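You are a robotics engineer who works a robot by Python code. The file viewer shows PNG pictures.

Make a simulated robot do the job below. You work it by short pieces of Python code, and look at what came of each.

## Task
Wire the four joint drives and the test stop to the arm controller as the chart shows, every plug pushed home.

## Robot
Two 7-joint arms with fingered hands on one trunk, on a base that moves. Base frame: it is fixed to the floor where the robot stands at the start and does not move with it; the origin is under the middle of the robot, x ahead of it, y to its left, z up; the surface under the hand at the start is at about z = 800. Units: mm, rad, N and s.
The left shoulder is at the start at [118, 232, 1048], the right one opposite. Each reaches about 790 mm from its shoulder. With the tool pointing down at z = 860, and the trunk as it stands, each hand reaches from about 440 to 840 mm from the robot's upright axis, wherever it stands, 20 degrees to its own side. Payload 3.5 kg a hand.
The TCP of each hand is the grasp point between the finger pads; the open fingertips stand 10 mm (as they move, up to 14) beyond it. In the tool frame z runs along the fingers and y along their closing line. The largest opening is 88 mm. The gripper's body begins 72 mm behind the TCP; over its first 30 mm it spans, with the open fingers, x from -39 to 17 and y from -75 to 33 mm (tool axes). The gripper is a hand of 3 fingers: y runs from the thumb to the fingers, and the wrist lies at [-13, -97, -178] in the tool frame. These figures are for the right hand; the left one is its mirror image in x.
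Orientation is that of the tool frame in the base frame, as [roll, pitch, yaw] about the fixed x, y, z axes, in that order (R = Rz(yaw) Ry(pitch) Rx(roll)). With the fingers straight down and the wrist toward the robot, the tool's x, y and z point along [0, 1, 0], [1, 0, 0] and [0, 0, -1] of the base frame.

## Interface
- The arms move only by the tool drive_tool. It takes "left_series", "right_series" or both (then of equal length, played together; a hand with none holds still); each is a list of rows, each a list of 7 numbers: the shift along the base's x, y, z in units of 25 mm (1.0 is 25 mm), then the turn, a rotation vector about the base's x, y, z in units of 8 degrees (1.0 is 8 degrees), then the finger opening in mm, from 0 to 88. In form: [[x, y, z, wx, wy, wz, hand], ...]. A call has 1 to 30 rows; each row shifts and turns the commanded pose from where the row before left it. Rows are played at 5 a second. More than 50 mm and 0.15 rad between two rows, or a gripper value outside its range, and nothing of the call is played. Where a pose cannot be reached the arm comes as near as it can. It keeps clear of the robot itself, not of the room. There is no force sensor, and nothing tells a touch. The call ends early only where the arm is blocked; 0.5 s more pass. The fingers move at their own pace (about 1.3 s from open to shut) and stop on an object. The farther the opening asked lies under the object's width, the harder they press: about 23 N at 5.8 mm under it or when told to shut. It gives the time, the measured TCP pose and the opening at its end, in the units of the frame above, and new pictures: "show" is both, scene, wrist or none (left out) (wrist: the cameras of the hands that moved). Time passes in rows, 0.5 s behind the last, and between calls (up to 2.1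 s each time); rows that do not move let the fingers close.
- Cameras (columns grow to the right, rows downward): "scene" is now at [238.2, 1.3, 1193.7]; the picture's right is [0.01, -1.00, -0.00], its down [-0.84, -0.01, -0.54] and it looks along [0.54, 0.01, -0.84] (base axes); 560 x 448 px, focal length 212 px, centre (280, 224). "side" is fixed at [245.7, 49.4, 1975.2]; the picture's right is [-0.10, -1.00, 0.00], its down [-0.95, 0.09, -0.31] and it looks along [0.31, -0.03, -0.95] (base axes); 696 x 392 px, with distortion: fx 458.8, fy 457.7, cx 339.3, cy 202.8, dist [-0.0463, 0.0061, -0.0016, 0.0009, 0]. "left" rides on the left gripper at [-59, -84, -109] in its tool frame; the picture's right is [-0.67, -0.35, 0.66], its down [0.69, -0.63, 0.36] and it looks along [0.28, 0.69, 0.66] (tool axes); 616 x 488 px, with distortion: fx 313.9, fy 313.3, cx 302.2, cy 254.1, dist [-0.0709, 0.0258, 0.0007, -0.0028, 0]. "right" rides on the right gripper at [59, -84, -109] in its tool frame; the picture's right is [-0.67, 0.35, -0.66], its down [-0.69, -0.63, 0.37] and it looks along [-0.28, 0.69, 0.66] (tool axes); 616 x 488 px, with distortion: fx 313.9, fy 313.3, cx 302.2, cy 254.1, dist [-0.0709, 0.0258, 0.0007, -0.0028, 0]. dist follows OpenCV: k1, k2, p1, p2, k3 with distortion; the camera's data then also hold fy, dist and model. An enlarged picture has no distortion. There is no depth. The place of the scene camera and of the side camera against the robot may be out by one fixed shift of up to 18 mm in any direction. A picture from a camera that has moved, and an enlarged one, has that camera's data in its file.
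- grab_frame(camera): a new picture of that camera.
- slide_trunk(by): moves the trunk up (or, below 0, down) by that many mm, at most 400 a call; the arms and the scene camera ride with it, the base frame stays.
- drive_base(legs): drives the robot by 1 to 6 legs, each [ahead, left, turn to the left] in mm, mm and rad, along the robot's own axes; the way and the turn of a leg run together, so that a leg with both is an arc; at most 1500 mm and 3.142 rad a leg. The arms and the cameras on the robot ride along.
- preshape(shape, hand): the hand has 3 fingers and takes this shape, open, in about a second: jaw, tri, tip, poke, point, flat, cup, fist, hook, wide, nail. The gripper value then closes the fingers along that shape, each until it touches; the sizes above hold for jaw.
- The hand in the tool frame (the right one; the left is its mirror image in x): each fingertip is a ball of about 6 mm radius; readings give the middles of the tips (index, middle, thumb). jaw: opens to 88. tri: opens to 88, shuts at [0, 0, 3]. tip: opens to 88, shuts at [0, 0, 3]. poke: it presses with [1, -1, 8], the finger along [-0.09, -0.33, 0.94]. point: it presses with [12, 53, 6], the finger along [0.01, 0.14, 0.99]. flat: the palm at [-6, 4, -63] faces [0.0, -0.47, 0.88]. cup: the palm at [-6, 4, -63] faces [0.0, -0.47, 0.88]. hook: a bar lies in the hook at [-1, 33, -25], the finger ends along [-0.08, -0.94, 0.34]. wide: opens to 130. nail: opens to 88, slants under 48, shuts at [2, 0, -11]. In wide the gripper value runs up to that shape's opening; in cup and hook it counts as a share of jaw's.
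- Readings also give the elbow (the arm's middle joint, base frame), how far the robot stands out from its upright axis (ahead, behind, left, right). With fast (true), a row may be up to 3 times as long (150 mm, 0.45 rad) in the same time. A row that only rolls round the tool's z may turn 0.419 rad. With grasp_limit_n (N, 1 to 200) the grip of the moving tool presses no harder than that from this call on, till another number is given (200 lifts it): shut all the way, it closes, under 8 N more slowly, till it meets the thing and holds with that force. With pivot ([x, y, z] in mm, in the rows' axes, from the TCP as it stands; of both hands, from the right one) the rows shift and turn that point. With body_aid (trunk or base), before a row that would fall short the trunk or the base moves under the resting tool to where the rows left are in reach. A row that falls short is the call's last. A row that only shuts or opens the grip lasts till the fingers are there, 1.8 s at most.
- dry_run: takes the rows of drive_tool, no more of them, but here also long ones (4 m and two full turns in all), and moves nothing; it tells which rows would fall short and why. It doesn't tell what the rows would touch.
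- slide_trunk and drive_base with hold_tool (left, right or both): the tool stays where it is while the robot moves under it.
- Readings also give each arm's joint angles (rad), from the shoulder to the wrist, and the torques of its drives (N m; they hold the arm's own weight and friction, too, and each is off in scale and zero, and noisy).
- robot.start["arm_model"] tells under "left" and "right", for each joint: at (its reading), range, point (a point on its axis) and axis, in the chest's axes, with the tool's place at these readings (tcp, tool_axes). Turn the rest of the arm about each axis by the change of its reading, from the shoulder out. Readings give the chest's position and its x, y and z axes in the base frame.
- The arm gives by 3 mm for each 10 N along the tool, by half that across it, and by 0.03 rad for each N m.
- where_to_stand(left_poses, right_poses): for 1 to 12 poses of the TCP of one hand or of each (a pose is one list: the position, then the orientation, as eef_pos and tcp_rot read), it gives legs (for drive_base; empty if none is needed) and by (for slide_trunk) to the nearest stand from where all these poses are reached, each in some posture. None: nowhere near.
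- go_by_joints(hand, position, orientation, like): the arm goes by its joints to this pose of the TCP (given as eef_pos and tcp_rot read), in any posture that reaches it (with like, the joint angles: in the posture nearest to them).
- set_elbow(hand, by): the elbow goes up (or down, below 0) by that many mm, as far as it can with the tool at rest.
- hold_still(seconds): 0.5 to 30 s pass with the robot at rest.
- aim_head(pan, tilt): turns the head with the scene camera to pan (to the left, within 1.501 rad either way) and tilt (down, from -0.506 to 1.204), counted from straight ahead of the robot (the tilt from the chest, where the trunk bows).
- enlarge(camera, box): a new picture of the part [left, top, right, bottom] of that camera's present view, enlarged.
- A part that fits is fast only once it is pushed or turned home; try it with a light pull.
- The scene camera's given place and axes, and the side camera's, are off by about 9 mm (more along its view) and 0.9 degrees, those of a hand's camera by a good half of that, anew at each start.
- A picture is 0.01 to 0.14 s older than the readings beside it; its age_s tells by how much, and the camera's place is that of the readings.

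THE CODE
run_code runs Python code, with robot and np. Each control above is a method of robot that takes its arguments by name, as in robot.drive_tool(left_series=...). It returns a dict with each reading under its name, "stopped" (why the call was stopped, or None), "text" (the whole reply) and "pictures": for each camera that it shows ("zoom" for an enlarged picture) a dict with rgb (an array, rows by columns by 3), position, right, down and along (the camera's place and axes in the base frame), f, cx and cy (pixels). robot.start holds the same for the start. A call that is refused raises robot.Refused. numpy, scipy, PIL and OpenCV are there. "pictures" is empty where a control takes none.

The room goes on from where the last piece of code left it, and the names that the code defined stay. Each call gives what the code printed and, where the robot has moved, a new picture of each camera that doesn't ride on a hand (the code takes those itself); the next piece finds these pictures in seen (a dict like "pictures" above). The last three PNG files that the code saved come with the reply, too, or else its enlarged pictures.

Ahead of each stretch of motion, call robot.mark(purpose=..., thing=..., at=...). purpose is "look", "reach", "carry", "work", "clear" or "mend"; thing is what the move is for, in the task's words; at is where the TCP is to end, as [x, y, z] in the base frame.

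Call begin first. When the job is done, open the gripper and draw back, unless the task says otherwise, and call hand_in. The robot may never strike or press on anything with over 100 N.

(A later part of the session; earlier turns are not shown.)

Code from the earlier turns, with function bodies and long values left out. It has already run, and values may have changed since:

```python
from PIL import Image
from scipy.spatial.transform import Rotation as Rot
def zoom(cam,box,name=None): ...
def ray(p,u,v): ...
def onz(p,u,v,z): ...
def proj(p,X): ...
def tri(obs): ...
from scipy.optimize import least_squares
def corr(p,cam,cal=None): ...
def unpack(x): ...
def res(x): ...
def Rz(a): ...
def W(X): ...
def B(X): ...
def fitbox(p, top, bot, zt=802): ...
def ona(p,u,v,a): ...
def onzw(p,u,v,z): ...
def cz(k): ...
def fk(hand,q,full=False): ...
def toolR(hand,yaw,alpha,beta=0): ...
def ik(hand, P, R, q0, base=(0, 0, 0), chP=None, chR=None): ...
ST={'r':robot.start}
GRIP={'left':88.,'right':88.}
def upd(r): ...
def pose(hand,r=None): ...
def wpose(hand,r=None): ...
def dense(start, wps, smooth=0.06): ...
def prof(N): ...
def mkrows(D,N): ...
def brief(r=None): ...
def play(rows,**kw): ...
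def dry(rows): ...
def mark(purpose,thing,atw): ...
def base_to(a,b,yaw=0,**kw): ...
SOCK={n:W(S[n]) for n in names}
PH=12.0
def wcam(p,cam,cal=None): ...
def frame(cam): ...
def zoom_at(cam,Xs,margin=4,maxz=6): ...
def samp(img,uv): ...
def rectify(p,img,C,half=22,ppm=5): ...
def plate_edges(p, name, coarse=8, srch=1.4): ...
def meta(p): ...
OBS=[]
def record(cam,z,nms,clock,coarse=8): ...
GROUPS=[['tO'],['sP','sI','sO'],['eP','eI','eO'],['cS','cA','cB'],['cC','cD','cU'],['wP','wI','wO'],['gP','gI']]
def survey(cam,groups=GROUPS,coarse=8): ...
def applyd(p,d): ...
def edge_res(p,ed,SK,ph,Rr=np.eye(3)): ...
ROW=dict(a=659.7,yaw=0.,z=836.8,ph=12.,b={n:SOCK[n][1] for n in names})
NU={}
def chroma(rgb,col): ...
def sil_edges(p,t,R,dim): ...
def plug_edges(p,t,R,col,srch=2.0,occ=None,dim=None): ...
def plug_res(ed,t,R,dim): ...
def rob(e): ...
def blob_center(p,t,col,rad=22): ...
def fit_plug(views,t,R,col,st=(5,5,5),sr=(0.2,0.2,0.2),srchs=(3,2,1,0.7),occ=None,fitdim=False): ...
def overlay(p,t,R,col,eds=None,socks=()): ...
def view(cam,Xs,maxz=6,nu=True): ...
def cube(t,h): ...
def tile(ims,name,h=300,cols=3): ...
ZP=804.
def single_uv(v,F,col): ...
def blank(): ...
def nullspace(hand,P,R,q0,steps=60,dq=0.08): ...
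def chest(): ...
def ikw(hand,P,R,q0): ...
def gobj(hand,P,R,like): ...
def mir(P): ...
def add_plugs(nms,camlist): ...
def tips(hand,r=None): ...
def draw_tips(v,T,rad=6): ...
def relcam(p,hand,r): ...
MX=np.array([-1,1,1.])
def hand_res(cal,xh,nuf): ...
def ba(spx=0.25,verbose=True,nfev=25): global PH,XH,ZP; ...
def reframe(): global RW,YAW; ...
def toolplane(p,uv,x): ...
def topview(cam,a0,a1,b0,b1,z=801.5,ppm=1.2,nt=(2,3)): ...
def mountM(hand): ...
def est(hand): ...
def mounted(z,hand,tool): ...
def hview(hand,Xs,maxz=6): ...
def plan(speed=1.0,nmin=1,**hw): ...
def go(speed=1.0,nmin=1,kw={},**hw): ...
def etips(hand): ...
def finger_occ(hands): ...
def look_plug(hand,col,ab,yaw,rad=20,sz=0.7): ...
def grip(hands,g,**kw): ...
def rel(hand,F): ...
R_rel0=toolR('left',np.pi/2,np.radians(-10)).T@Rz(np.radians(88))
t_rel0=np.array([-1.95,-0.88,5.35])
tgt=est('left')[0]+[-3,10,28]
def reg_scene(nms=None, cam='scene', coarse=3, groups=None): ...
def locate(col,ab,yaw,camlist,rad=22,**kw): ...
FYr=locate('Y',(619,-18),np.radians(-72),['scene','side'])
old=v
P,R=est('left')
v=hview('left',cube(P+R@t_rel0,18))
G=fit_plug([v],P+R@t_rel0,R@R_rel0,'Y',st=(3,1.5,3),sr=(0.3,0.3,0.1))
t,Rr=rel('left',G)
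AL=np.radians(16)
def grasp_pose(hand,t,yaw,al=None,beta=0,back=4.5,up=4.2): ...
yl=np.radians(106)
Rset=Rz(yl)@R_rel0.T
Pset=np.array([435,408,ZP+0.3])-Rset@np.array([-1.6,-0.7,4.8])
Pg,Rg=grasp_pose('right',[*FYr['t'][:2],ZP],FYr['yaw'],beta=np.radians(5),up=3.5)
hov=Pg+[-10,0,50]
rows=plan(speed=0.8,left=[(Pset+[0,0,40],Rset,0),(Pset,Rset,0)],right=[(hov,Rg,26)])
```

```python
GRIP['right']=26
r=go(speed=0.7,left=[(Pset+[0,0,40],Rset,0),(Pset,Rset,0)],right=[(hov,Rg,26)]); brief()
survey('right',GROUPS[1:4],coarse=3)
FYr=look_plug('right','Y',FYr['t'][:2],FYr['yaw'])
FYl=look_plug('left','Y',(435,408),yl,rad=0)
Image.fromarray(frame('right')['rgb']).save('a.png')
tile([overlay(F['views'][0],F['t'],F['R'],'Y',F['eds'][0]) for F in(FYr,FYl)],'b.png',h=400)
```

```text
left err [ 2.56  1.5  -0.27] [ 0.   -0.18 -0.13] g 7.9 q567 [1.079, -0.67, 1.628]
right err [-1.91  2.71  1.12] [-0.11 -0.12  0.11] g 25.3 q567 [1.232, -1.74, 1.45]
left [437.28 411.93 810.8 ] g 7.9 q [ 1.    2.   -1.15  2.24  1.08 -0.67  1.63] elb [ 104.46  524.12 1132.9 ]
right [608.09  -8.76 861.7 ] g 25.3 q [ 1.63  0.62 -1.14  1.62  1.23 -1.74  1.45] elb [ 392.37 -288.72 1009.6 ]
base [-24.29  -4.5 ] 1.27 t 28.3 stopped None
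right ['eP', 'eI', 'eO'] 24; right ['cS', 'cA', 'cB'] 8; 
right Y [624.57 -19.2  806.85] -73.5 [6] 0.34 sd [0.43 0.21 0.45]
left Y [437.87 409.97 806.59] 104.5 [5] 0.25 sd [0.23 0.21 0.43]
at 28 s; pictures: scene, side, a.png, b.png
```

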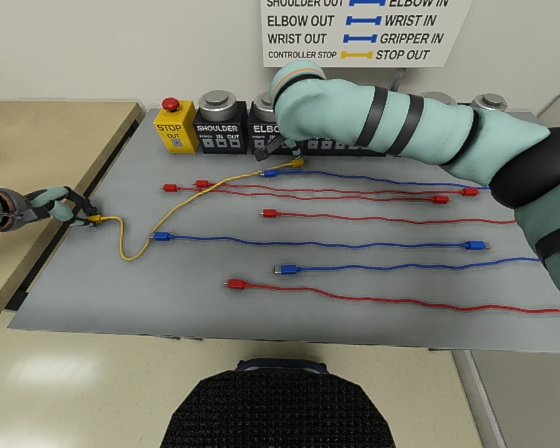

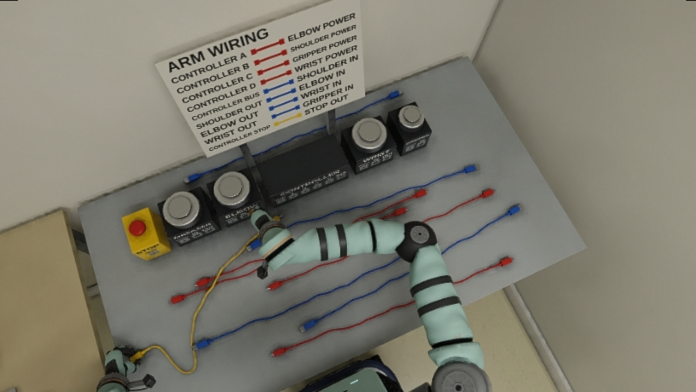

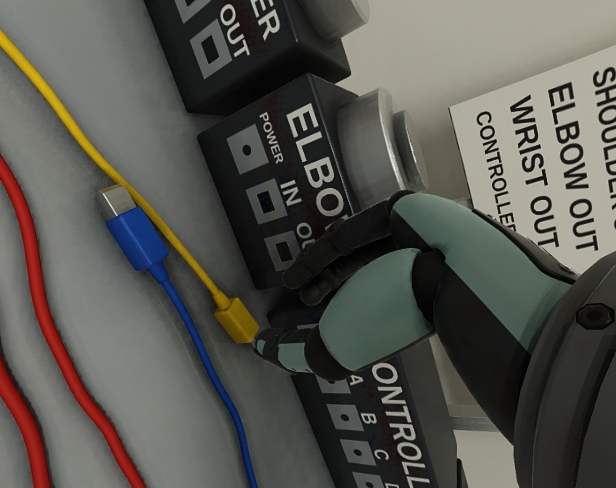

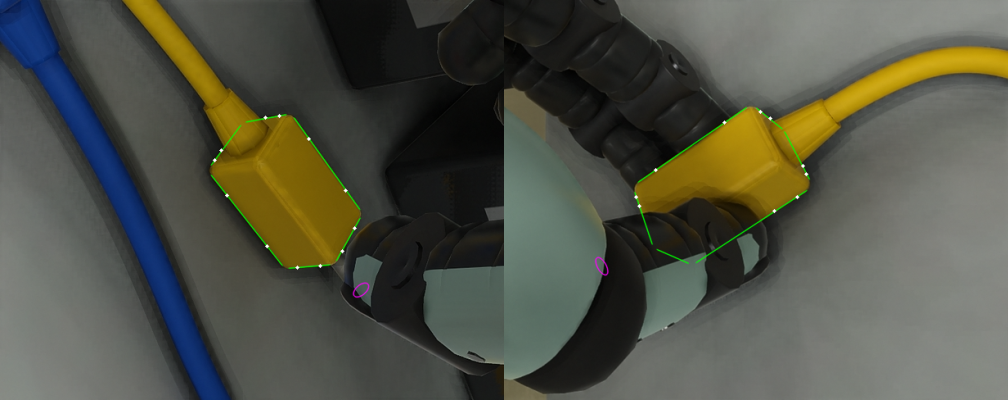

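```python
s=ba(); reframe()
def boxes():
    a=ROW['a']; b=ROW['b']
    return [(a,a+100,b['tO']-34,b['tO']+34,890),(a,a+100,b['sI']-58,b['sI']+58,890),(a,a+100,b['eI']-58,b['eI']+58,890),(a,a+110,b['cU']-24,b['cS']+24,890),(a,a+100,b['wI']-58,b['wI']+58,890),(a,a+100,b['gI']-24,b['gP']+24,890)]
def hand_spheres(hand,g):
    m=MX if hand=='left' else np.ones(3); yt=6+g/2; out=[]
    for x,xm in((5.3,8),(-9.2,-13)):
        tip=np.array([x,yt,3]); ch=[(tip,6),(tip+[0,8.5,-10.5],7),(np.array([(x+xm)/2,yt+14+(19-yt)*0.35,-28.5]),8),(np.array([xm,30,-63]),10.5)]
        for (p,r),(q,r2) in zip(ch[:-1],ch[1:]): out+=[(*((p+(q-p)*t)*m),r+(r2-r)*t) for t in np.linspace(0,1,5)]
    tip=np.array([0,-yt-.5,2.]); ch=[(tip,6),(tip+[0,-9.5,-18],8),(np.array([0,-yt*0.5-22,-43]),10),(np.array([0,-15,-75]),14)]
    for (p,r),(q,r2) in zip(ch[:-1],ch[1:]): out+=[(*((p+(q-p)*t)*m),r+(r2-r)*t) for t in np.linspace(0,1,5)]
    out+=[(*(np.array([x,y,z])*m),12) for x in(-27,5) for y,z in((20,-82),(-10,-90),(-50,-100))]
    return np.array(out)
def box_clear(hand,P,R,g):
    H=hand_spheres(hand,g); X=H[:,:3]@R.T+P; best=1e9
    for a0,a1,b0,b1,z in boxes():
        d=np.linalg.norm(np.maximum(0,np.maximum([a0,b0,0]-X,X-[a1,b1,z])),axis=1)-H[:,3]; best=min(best,d.min())
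    return round(best,1)
print(reg_scene(cam='right'))
vv=view('right',cube(FYr['t'],[20,20,10])); G=fit_plug([vv],FYr['t'],FYr['R'],'Y',st=(6,6,0.3),sr=(0.02,0.02,0.3)); print(G['t'],ROW['a']-G['t'][0])
for be in(0,5,8,12):
    print(be,[box_clear('right',*grasp_pose('right',G['t'],FYr['yaw'],beta=np.radians(be),up=3.5),g) for g in(10,18,22,26)])
blank()
```

```text
rms 0.169 0.91 0.46 row [657.89   0.13 833.98  12.08] cS -56.77 ZP 806.16 sd [1.06 1.32 1.03 0.02 0.45] 1.06
scene [  3.02   9.65   7.24 -15.71 -15.48  -5.4 ] sd [0.79 0.91 1.12 1.12 1.16 1.41]
side [ 8.07 -1.51 11.57  2.61  3.76  2.16] sd [1.55 2.11 2.05 2.37 2.17 2.3 ]
left [-2.19 -7.21  9.42  4.18 14.97 13.19] sd [0.64 0.55 0.98 1.2  1.13 1.25]
right [  4.    -3.2   -7.3  -22.14  -8.17 -12.11] sd [0.65 0.57 1.03 1.42 1.18 1.23]
nuis rms [0.77 1.24 0.44 1.33 2.19 1.  ] XH [ -0.16   0.05   0.57   0.12  -0.5    0.01   0.67  -0.58   0.77   1.51 -48.76 -29.88   2.2  -45.92 -37.99   8.74 -46.18 -17.93   0.35  -0.11   0.33
  -1.12  -0.46  -1.59]
(array([ 0.22,  1.42,  0.35,  0.29, -4.11,  1.05]), 0.8533363012018054)
[622.51 -19.51 806.58] 35.38796276415701
0 [np.float64(-1.7), np.float64(-1.8), np.float64(-3.0), np.float64(-4.3)]
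5 [np.float64(3.4), np.float64(0.9), np.float64(-0.4), np.float64(-1.6)]
8 [np.float64(5.1), np.float64(2.6), np.float64(1.4), np.float64(0.1)]
12 [np.float64(7.4), np.float64(5.0), np.float64(3.7), np.float64(2.5)]
at 28 s; pictures: z.png
```

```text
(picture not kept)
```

```python
FYr=look_plug('right','Y',FYr['t'][:2],FYr['yaw'])
Pg,Rg=grasp_pose('right',FYr['t']+[-0.7,0,0],FYr['yaw'],beta=np.radians(8),up=3.7)
Pl,Rl=grasp_pose('left',FYl['t'],FYl['yaw'])
P0,R0_=est('left')
GRIP['left']=26; GRIP['right']=21
mark('reach','yellow cable, both plugs',Pg)
r=go(speed=0.6,left=[(P0,R0_,26),(P0+[0,0,0.5],R0_,26),((P0+Pl)/2+[0,0,2],toolR('left',FYl['yaw'],np.radians(3)),26),(Pl,Rl,26)],right=[(Pg+[-3,0,22],Rg,21),(Pg,Rg,21)],nmin=8)
FYr=look_plug('right','Y',FYr['t'][:2],FYr['yaw'],rad=0); print(rel('right',FYr)[0],est('right')[0]-grasp_pose('right',FYr['t'],FYr['yaw'],beta=np.radians(8),up=3.7)[0])
FYl=look_plug('left','Y',FYl['t'][:2],FYl['yaw'],rad=0); print(rel('left',FYl)[0],est('left')[0]-grasp_pose('left',FYl['t'],FYl['yaw'])[0])
tile([overlay(F['views'][0],F['t'],F['R'],'Y',F['eds'][0]) for F in(FYl,FYr)],'b.png',h=400)
```

```text
right Y [624.43 -19.43 806.73] -73.5 [6] 0.34 sd [0.43 0.21 0.45]
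left err [-2.54  0.18  0.43] [ 0.11 -0.07  0.14] g 26.6 q567 [1.215, -1.468, 1.707]
right err [-2.1  -2.32  2.6 ] [-0.11 -0.57  0.17] g 18.8 q567 [1.033, -1.651, 1.504]
right Y [622.99 -21.32 806.72] -72.4 [4] 0.43 sd [0.73 0.29 0.53]
[-2.5  -0.05  7.44] [-1.27 -0.4   2.61]
left Y [438.64 409.68 806.16] 103.6 [1] 0.19 sd [2.79 5.71 0.7 ]
[1.68 2.58 5.76] [-3.24  0.49  0.87]
at 30 s; pictures: scene, side, b.png
```

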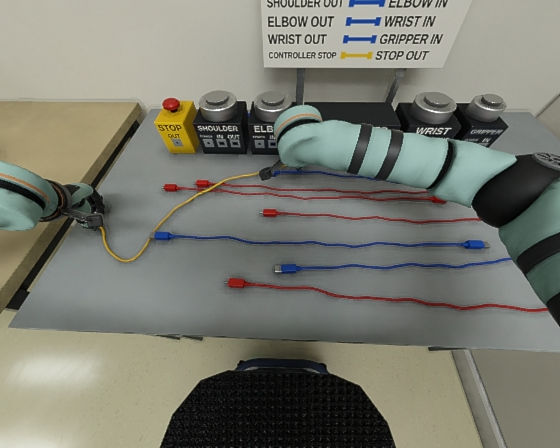

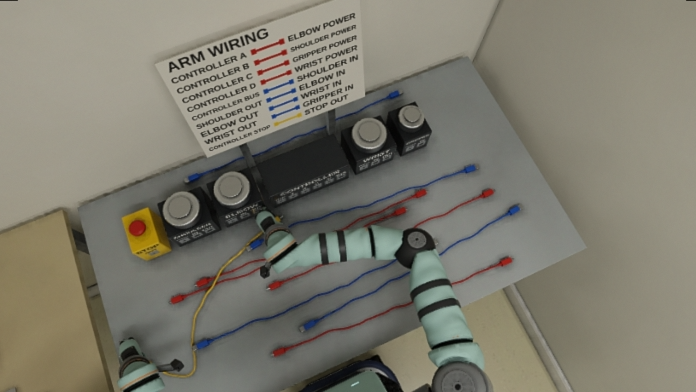

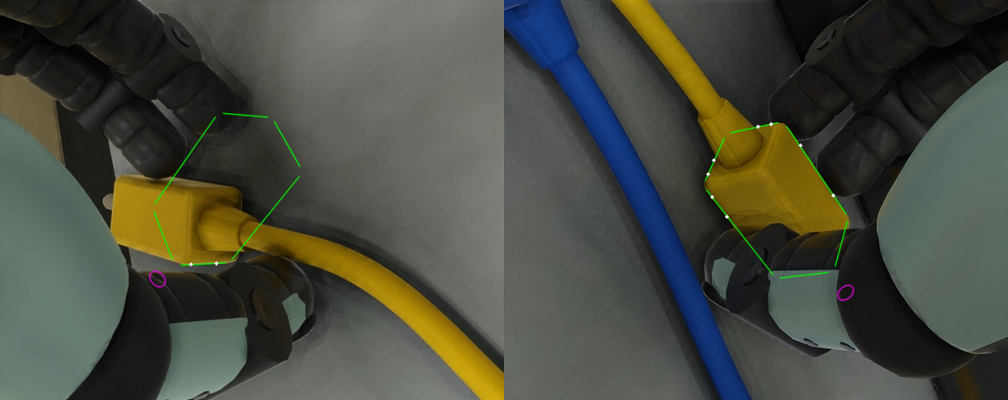

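```python
print(etips('right'),ST['r']['right_fingertips'],ST['r']['right_joint torques'],wpose('right')[0]); print(etips('left'))
v=hview('left',cube(np.array([440,420,ZP]),[28,28,10])); c=blob_center(v,np.array([440,420,ZP]),'Y',30); t=onz(v,*c,ZP); print(t)
best=None
for yw in(40,55,70,85):
    G=fit_plug([v],t+[0,4,0],Rz(np.radians(yw)),'Y',st=(6,6,0.7),sr=(0.02,0.02,0.3),srchs=(4,3,2,1,0.7)); print(yw,G['t'],np.degrees(np.arctan2(G['R'][1,0],G['R'][0,0])),G['n'],G['rms'])
    if best is None or G['n'][0]-G['rms']>best['n'][0]-best['rms']: best=G
vd=view('side',cube(t,30)); vr=view('side',cube(FYr['t'],30))
tile([overlay(v,best['t'],best['R'],'Y',best['eds'][0]),draw_tips(FYr['views'][0],etips('right')),vd['rgb']],'a.png',h=400)
```

```text
[[635.53  -8.97 810.46]
 [636.78 -22.4  814.07]
 [605.79 -22.93 808.07]] [[5.0, 15.9, 3.8], [-8.8, 13.8, 3.7], [-0.3, -16.6, 2.8]] [13.04, 5.31, 5.22, -1.69, -1.02, -0.12, 0.05] [620.69 -16.94 813.6 ]
[[455.47 407.03 806.78]
 [452.62 419.51 810.79]
 [417.02 401.47 808.69]]
[439.23 424.53 806.16]
40 [440.69 426.06 806.55] 59.2286757337276 [5] 0.6319526753823348
55 [440.69 426.05 806.56] 59.22713521926394 [5] 0.6070505681825761
70 [440.68 426.03 806.57] 59.23014906645728 [5] 0.627478116842878
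85 [438.24 426.08 806.93] 71.58602069861902 [4] 0.7747833332304583
at 30 s; pictures: a.png
```

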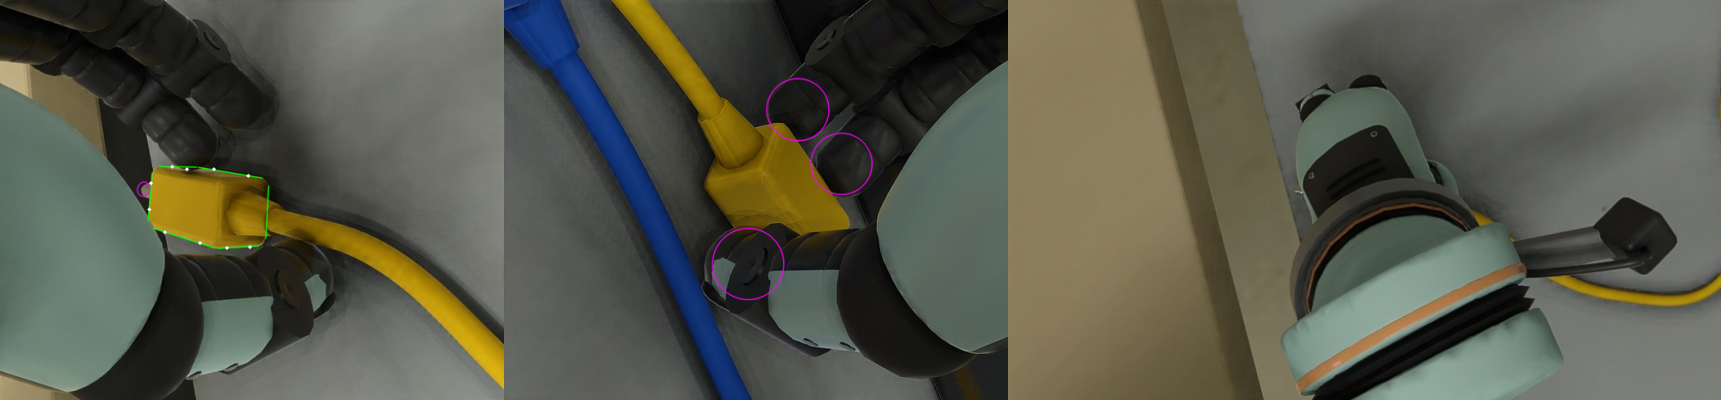

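```python
FYl=best; FYl['yaw']=np.radians(57)
Pl,Rl=grasp_pose('left',FYl['t'],FYl['yaw'])
P0,R0_=est('left')
rows=plan(speed=0.7,left=[((P0+Pl)/2+[0,2,1],toolR('left',np.radians(80),AL),28),(Pl,Rl,21)])
N=len(rows['left']); d=B([-2,0.5,0])/25
rows['right']=[[*(d/2),0,0,0,17]]*2+[[0,0,0,0,0,0,17]]*(N-2)
rows['right']=[[float(x) for x in rr] for rr in rows['right']]
print(N,dry(rows))
mark('reach','yellow cable, both plugs',Pl)
r=play(rows)
print(etips('right'),ST['r']['right_fingertips'],ST['r']['right_joint torques'])
FYr=look_plug('right','Y',FYr['t'][:2],FYr['yaw'],rad=0); print(rel('right',FYr)[0],est('right')[0]-grasp_pose('right',FYr['t'],FYr['yaw'],beta=np.radians(8),up=3.7)[0])
FYl=look_plug('left','Y',FYl['t'][:2],FYl['yaw'],rad=0); print(rel('left',FYl)[0],est('left')[0]-grasp_pose('left',FYl['t'],FYl['yaw'])[0])
tile([overlay(F['views'][0],F['t'],F['R'],'Y',F['eds'][0]) for F in(FYl,FYr)],'b.png',h=400)
```

```text
9 every row is in reach
left fingertips at the last pose, as now bent (base frame): [[305.0, 529.0, 805.0], [309.0, 542.0, 809.0], [269.0, 543.0, 807.0]]
right fingertips at the last pose, as now bent (base frame): [[609.0, 189.0, 807.0], [614.0, 176.0, 812.0], [584.0, 166.0, 806.0]]
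[[634.16  -9.14 809.43]
 [637.48 -21.41 815.14]
 [606.67 -22.02 807.47]] [[5.0, 14.7, 3.9], [-8.8, 15.2, 2.0], [0.0, -15.3, 2.9]] [12.9, 4.02, 5.17, -0.62, -0.59, 0.12, 0.07]
right Y [622.78 -21.66 806.69] -73.4 [4] 0.4 sd [0.76 0.3  0.54]
[-3.23 -0.02  6.97] [-1.41  0.16  1.96]
left Y [437.75 428.71 806.12] 47.9 [1] 0.02 sd [4.04 4.46 0.7 ]
[ 3.62 -5.42  6.81] [ 4.3  -3.75  1.37]
at 33 s; pictures: scene, side, b.png
```

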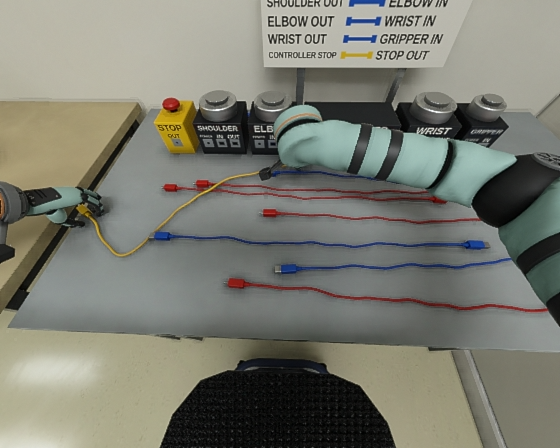

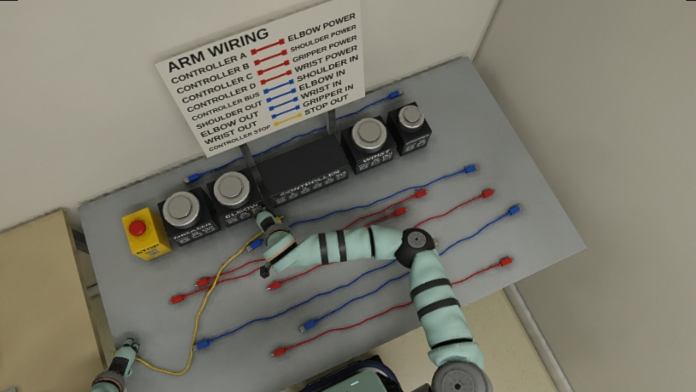

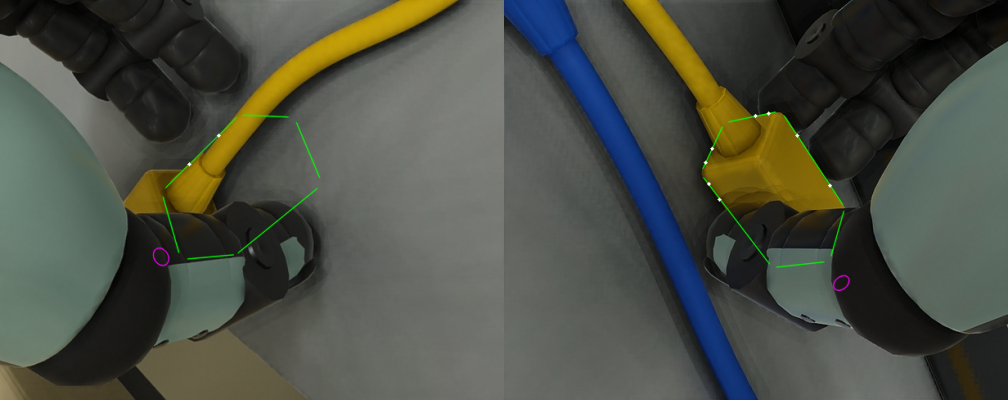

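```python
print(reg_scene())
G=locate('Y',(455,447),np.radians(50),['scene'],rad=25)
vd=view('side',cube(G['t'],35)); vs=view('scene',cube(G['t'],35))
print('edge',[onz(vs,*uv,799.2) for uv in [(100,300)]], etips('left'))
tile([overlay(G['views'][0],G['t'],G['R'],'Y',G['eds'][0]),vd['rgb']],'b.png',h=448)
```

```text
(array([0., 0., 0., 0., 0., 0.]), 0)
Y [460.02 448.87 806.28] 53.4 ['scene'] [5] 0.36
edge [array([430.8 , 515.32, 799.2 ])] [[451.38 408.87 807.14]
 [457.89 420.75 811.17]
 [423.95 431.82 808.29]]
at 33 s; pictures: b.png
```

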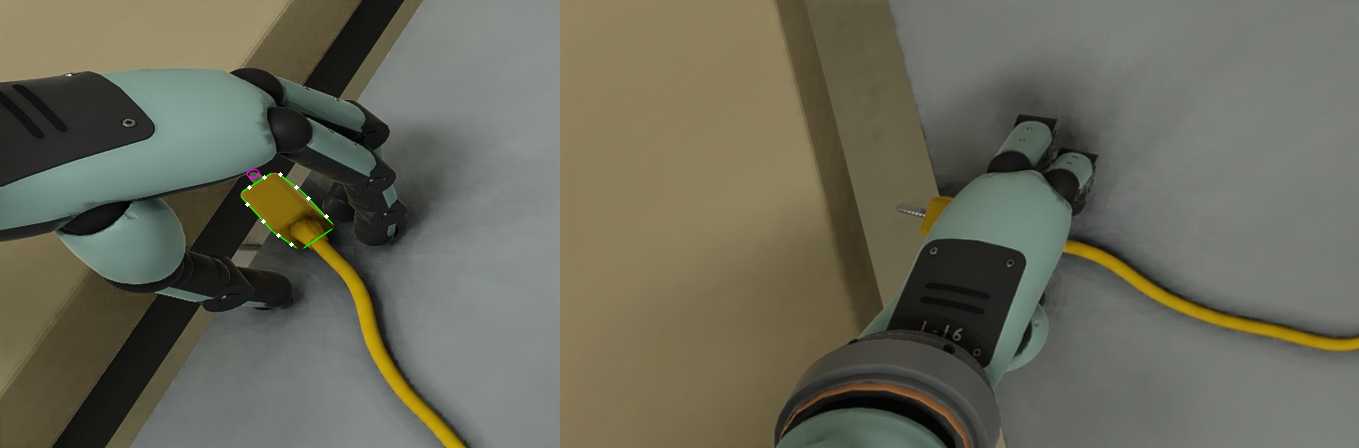

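```python
Pl,Rl=grasp_pose('left',[*G['t'][:2],ZP],G['yaw'])
GRIP['left']=30
rows=plan(speed=0.35,left=[(Pl,Rl,30)])
rows['left']=[[0,0,0,0,0,0,30.]]+rows['left']
N=len(rows['left']); tr=np.array([np.cos(FYr['yaw']),np.sin(FYr['yaw']),0]); w=B(tr*np.radians(-5))/np.radians(8); d=B([-1,0,0.3])/25
rows['right']=[[float(x) for x in [*(d/N),*(w/N),17]]]*N
mark('reach','yellow cable, both plugs',Pl)
r=play(rows); print(N,etips('right'),etips('left'))
FYl=look_plug('left','Y',G['t'][:2],G['yaw'],rad=0); print(rel('left',FYl)[0],est('left')[0]-grasp_pose('left',FYl['t'],FYl['yaw'])[0])
FYr=look_plug('right','Y',FYr['t'][:2],FYr['yaw'],rad=0); print(rel('right',FYr)[0])
tile([overlay(F['views'][0],F['t'],F['R'],'Y',F['eds'][0]) for F in(FYl,FYr)],'b.png',h=400)
```

```text
3 [[632.32  -8.51 808.34]
 [635.42 -21.56 813.47]
 [603.2  -20.88 807.92]] [[475.62 425.58 808.03]
 [479.96 439.1  811.23]
 [440.02 457.96 808.73]]
left Y [460.09 447.71 806.31] 55.0 [5] 0.23 sd [0.45 0.13 0.36]
[2.96 0.1  6.42] [-0.71  0.36  1.15]
right Y [621.78 -22.44 806.64] -75.5 [4] 0.37 sd [0.69 0.31 0.57]
[-4.73  0.58  7.62]
at 34 s; pictures: scene, side, b.png
```

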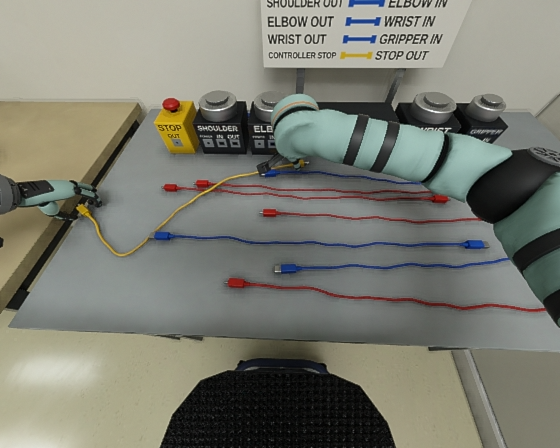

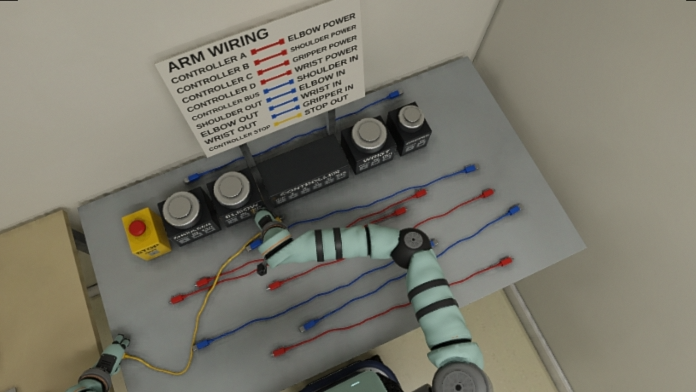

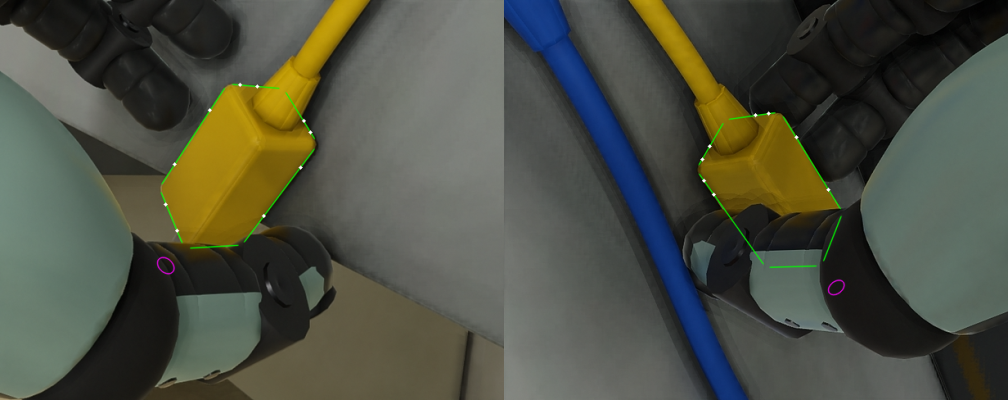

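```python
mark('reach','yellow cable, both plugs',est('right')[0])
r=grip(['left','right'],0); print(r['left_gripper_width'],r['left_fingertips'],r['right_gripper_width'],r['right_fingertips'])
HELD={}
def inhand(hand,col,t0,R0,st=(2,1.5,1.5),sr=(0.12,0.08,0.06),srchs=(3,2,1,0.7)):
    P,R=est(hand); v=hview(hand,cube(P+R@t0,18))
    G=fit_plug([v],P+R@t0,R@R0,col,st=st,sr=sr,srchs=srchs); t,Rr=rel(hand,G); G['views']=[v]
    Rn_=toolR(hand,0,AL).T
    print(hand,'in hand',t,'roll,pitch,yaw',np.degrees(Rot.from_matrix(Rn_.T@Rr).as_rotvec()),G['n'],round(G['rms'],2),'sd',G['sd'][:3],np.degrees(G['sd'][3:6]))
    HELD[hand]=dict(col=col,t=t,R=Rr); return G
Gs=[]
for h,F in(('left',FYl),('right',FYr)):
    t0=rel(h,F)[0]; t0[1]=-0.5
    Gs.append(inhand(h,'Y',t0,toolR(h,0,AL).T))
tile([overlay(F['views'][0],F['t'],F['R'],'Y',F['eds'][0]) for F in Gs],'b.png',h=400)
```

```text
10.4 [[-5.2, 9.3, 4.0], [10.4, 10.8, 3.2], [0.4, -14.0, 2.7]] 6.0 [[4.2, 9.4, 3.1], [-9.3, 9.0, 2.5], [0.4, -11.5, 3.0]]
left in hand [ 1.45 -2.03  6.92] roll,pitch,yaw [1.1  1.57 0.98] [4] 0.11 sd [0.59 0.22 0.55] [1.93 2.11 1.88]
right in hand [-4.56 -1.85  5.1 ] roll,pitch,yaw [-2.5   2.44 -1.57] [4] 0.26 sd [0.78 0.36 0.63] [2.16 2.15 2.16]
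at 35 s; pictures: scene, side, b.png
```

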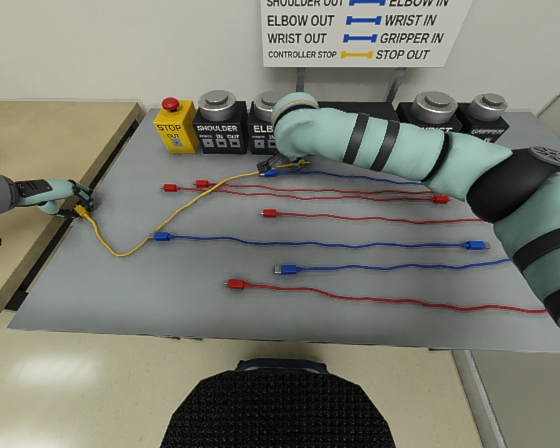

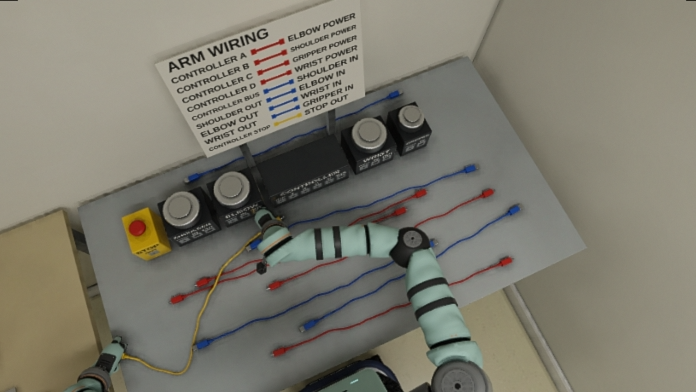

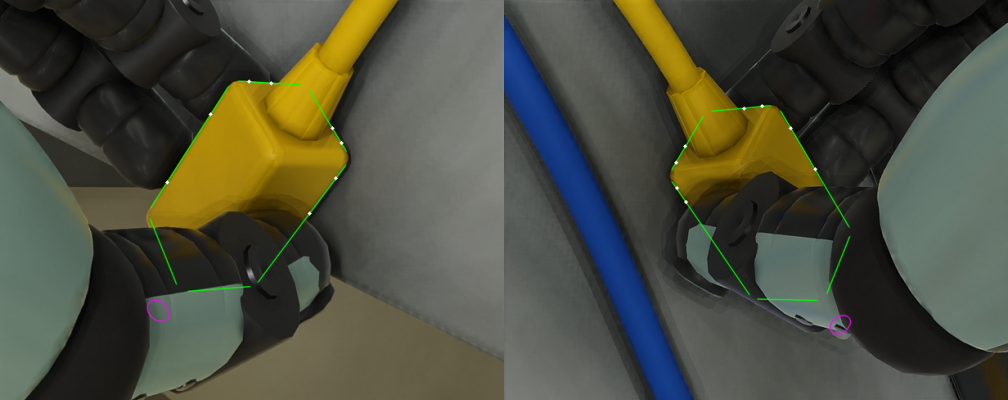

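```python
PINL={'R':10.,'B':10.,'Y':14.}
def tool_for(hand,t,Rp):
    H=HELD[hand]; R=Rp@H['R'].T; return np.array(t,float)-R@H['t'],R
def front(sock,col,gap): return SOCK[sock]-[14+PINL[col]+gap,0,0]
I3=np.eye(3)
def wp(hand,t,yaw,g=0,roll=0): return (*tool_for(hand,t,Rz(np.radians(yaw))@Rot.from_rotvec([np.radians(roll),0,0]).as_matrix()),g)
tl=front('tO','Y',9); tr=front('cS','Y',9)
Lw=[wp('left',[470,440,870],55),wp('left',[530,360,990],25),wp('left',tl+[-25,0,60],0),wp('left',tl,0)]
Rw=[wp('right',[600,-30,865],-72),wp('right',[540,-90,985],-35),wp('right',tr+[-25,0,60],0),wp('right',tr,0)]
rows=plan(speed=0.8,left=Lw,right=Rw); print(len(rows['left']),dry(rows))
print(box_clear('left',*Lw[-1][:2],10),box_clear('left',*wp('left',front('tO','Y',-14),0)[:2],10),box_clear('right',*wp('right',front('cS','Y',-14),0)[:2],10)); blank()
```

```text
15 every row is in reach
left fingertips at the last pose, as now bent (base frame): [[497.0, 453.0, 831.0], [511.0, 456.0, 836.0], [494.0, 479.0, 833.0]]
right fingertips at the last pose, as now bent (base frame): [[596.0, 145.0, 834.0], [608.0, 149.0, 838.0], [606.0, 128.0, 834.0]]
25.0 2.0 4.6
at 35 s; pictures: scene, side, z.png
```

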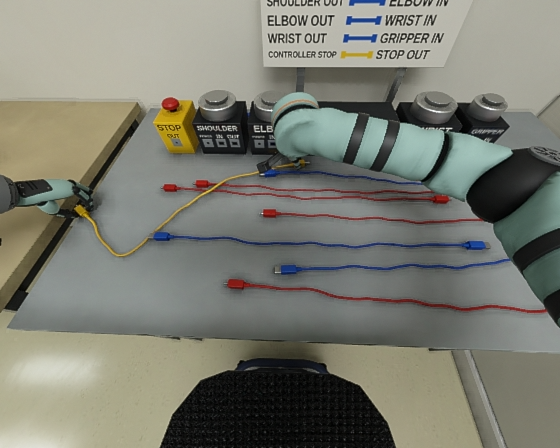

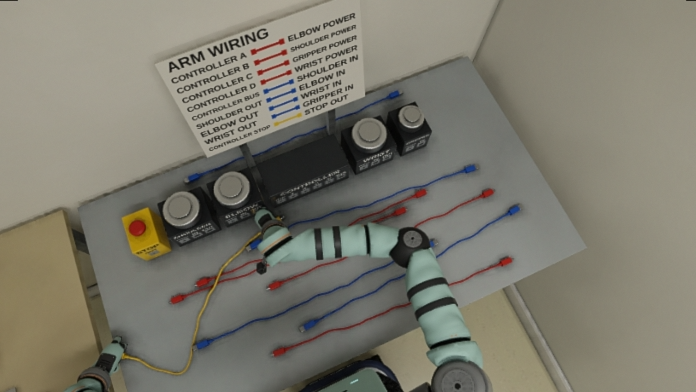

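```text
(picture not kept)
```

```python
mark('carry','yellow cable to STOP OUT and CONTROLLER STOP',Lw[-1][0])
r=go(speed=0.8,left=Lw,right=Rw); brief()
Image.fromarray(np.concatenate([frame('left')['rgb'],frame('right')['rgb']],1)).save('a.png')
ims=[]
for t in(tl,tr):
    for c in('scene','left','right'):
        v=view(c,cube(t+[14,0,0],[32,22,18]))
        if v is not None: ims.append(v['rgb'])
tile(ims,'b.png',h=360)
```

```text
left err [-2.25 -0.72 -2.42] [ 0.16 -0.24  0.12] g 7.3 q567 [2.419, -1.332, -1.08]
right err [0.83 0.02 2.35] [0.15 0.08 0.04] g 5.7 q567 [1.855, -1.346, -0.534]
left [614.48 285.78 838.3 ] g 7.3 q [ 1.33  1.18 -0.93  1.29  2.42 -1.33 -1.08] elb [ 291.41  459.52 1011.1 ]
right [616.27 -55.05 840.4 ] g 5.7 q [ 1.32  0.73 -0.72  1.43  1.85 -1.35 -0.53] elb [ 361.07 -346.63  948.7 ]
base [-24.32  -4.59] 1.26 t 38.7 stopped None
at 39 s; pictures: scene, side, a.png, b.png
```

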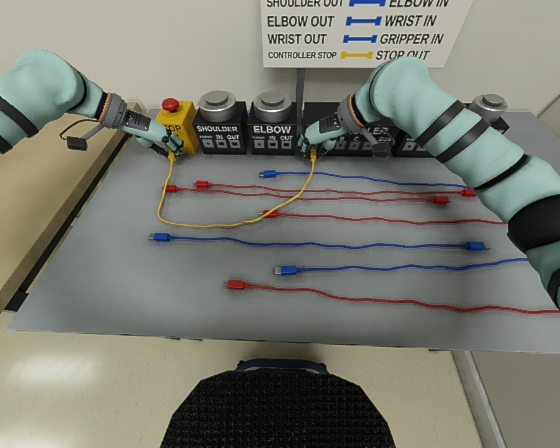

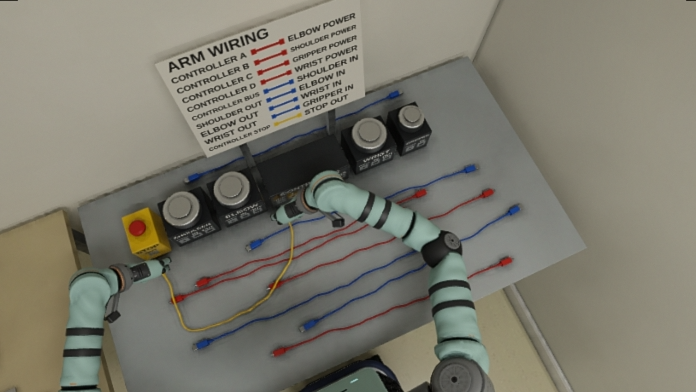

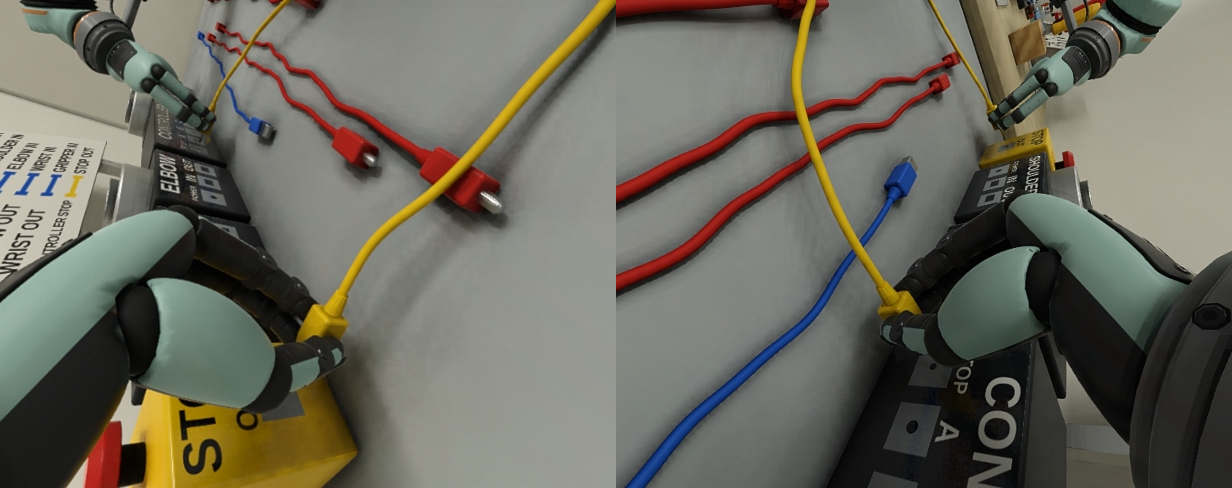

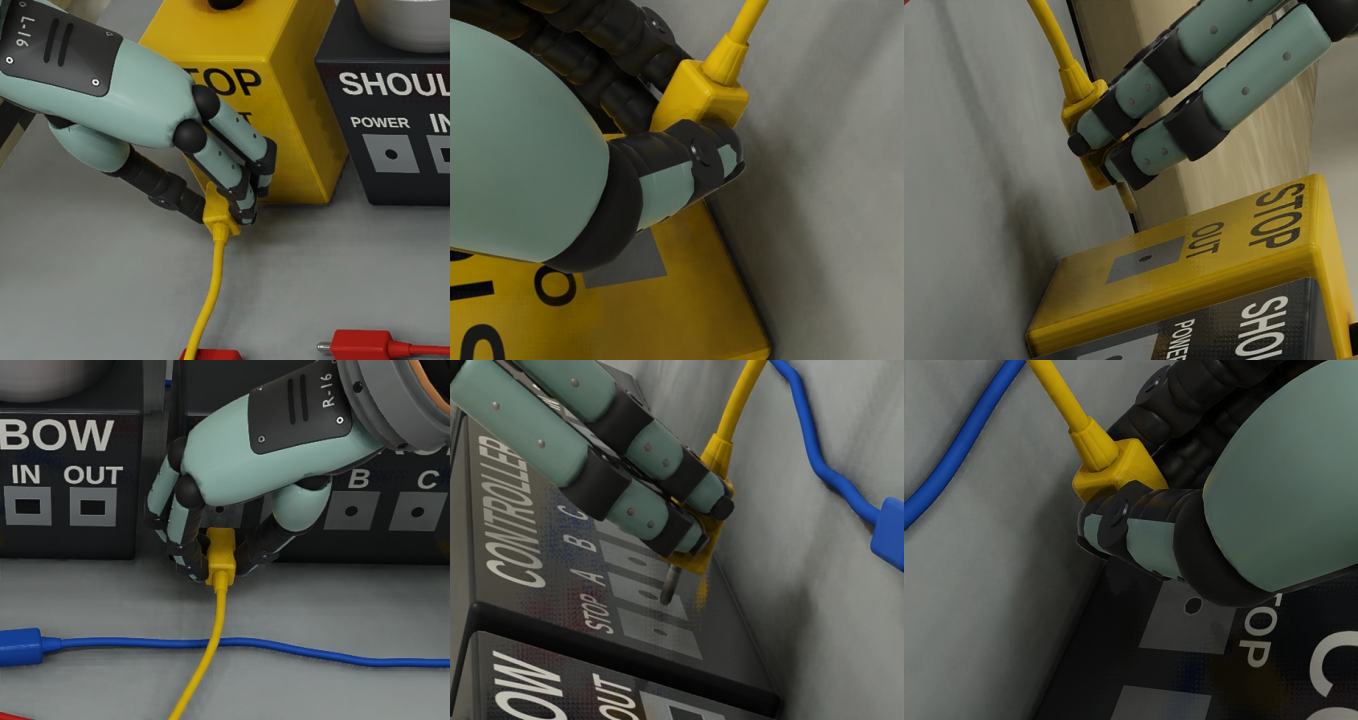

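```python
survey('scene',coarse=3)
survey('left',[[n] for n in ['tO','sP','sI','sO','eP','eI','eO','cS','cA','cB']],coarse=4)
survey('right',[[n] for n in ['tO','sP','sI','sO','eP','eI','eO','cS','cA','cB','cC']],coarse=4)
for c in('scene','left','right'): print(c,reg_scene(cam=c))
def measure(hand,sock,camlist=('scene','left','right'),t0=None,R0=None,srchs=(3,2,1,0.7),sr=(0.1,0.08,0.06),st=(3,3,3)):
    H=HELD[hand]; P,R=est(hand); t0=P+R@H['t'] if t0 is None else t0; R0=R@H['R'] if R0 is None else R0
    vs=[]
    for c in camlist:
        Xs=np.concatenate([cube(t0,[16,9,9]),cube(SOCK[sock],[0,13,13])]) if c!=hand else cube(t0,[16,10,10])
        v=view(c,Xs)
        if v is not None: vs.append(v)
    G=fit_plug(vs,t0,R0,H['col'],st=st,sr=sr,srchs=srchs); G['views']=vs
    tip=G['t']+G['R'][:,0]*(14+PINL[H['col']]); G['tip']=tip
    print(hand,sock,'tip-socket',tip-SOCK[sock],'rpy',np.degrees(Rot.from_matrix(G['R']).as_rotvec()),G['n'],round(G['rms'],2),'sd',G['sd'][:3],np.degrees(G['sd'][3:6]),'rel',rel(hand,G)[0])
    return G
def show(G,col,sock,name='a.png',h=400,cols=3):
    tile([overlay(v,G['t'],G['R'],col,e,[sock]) for v,e in zip(G['views'],G['eds'])],name,h=h,cols=cols)
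GL=measure('left','tO'); show(GL,'Y','tO','a.png',h=448)
GR=measure('right','cS'); show(GR,'Y','cS','b.png',h=448)
```

```text
scene ['tO'] 0; scene ['sP', 'sI', 'sO'] 24; scene ['eP', 'eI', 'eO'] 24; scene ['cS', 'cA', 'cB'] 6; scene ['cC', 'cD', 'cU'] 8; scene ['wP', 'wI', 'wO'] 8; scene ['gP', 'gI'] 0; 
left ['tO'] 0; left ['sP'] 0; left ['sI'] 0; left ['sO'] 0; left ['eP'] 0; left ['eI'] 0; left ['eO'] 0; left ['cS'] 0; left ['cA'] 0; left ['cB'] 0; 
right ['tO'] 4; right ['sP'] 8; right ['sI'] 8; right ['sO'] 8; right ['eP'] 0; right ['eI'] 0; right ['eO'] 0; right ['cS'] 0; right ['cA'] 8; 
scene (array([-0.23, -0.09, -0.57, -1.12, -0.7 ,  0.44]), 0.47804621585648527)
left (array([0., 0., 0., 0., 0., 0.]), 0)
right (array([-1.03, -0.8 ,  2.25,  5.65,  3.95,  6.73]), 1.6581886374049604)
left tO tip-socket [-12.03   3.15  -0.72] rpy [-0.55 -3.42  9.24] [1, 4, 1] 0.51 sd [0.14 0.15 0.13] [2.32 0.69 1.  ] rel [ 1.11 -1.37  6.78]
right cS tip-socket [-9.52  1.    1.88] rpy [-1.81 -1.7  -0.98] [5, 0, 4] 0.85 sd [0.13 0.12 0.12] [1.49 0.68 0.57] rel [-2.91 -0.44  5.98]
at 39 s; pictures: a.png, b.png
```

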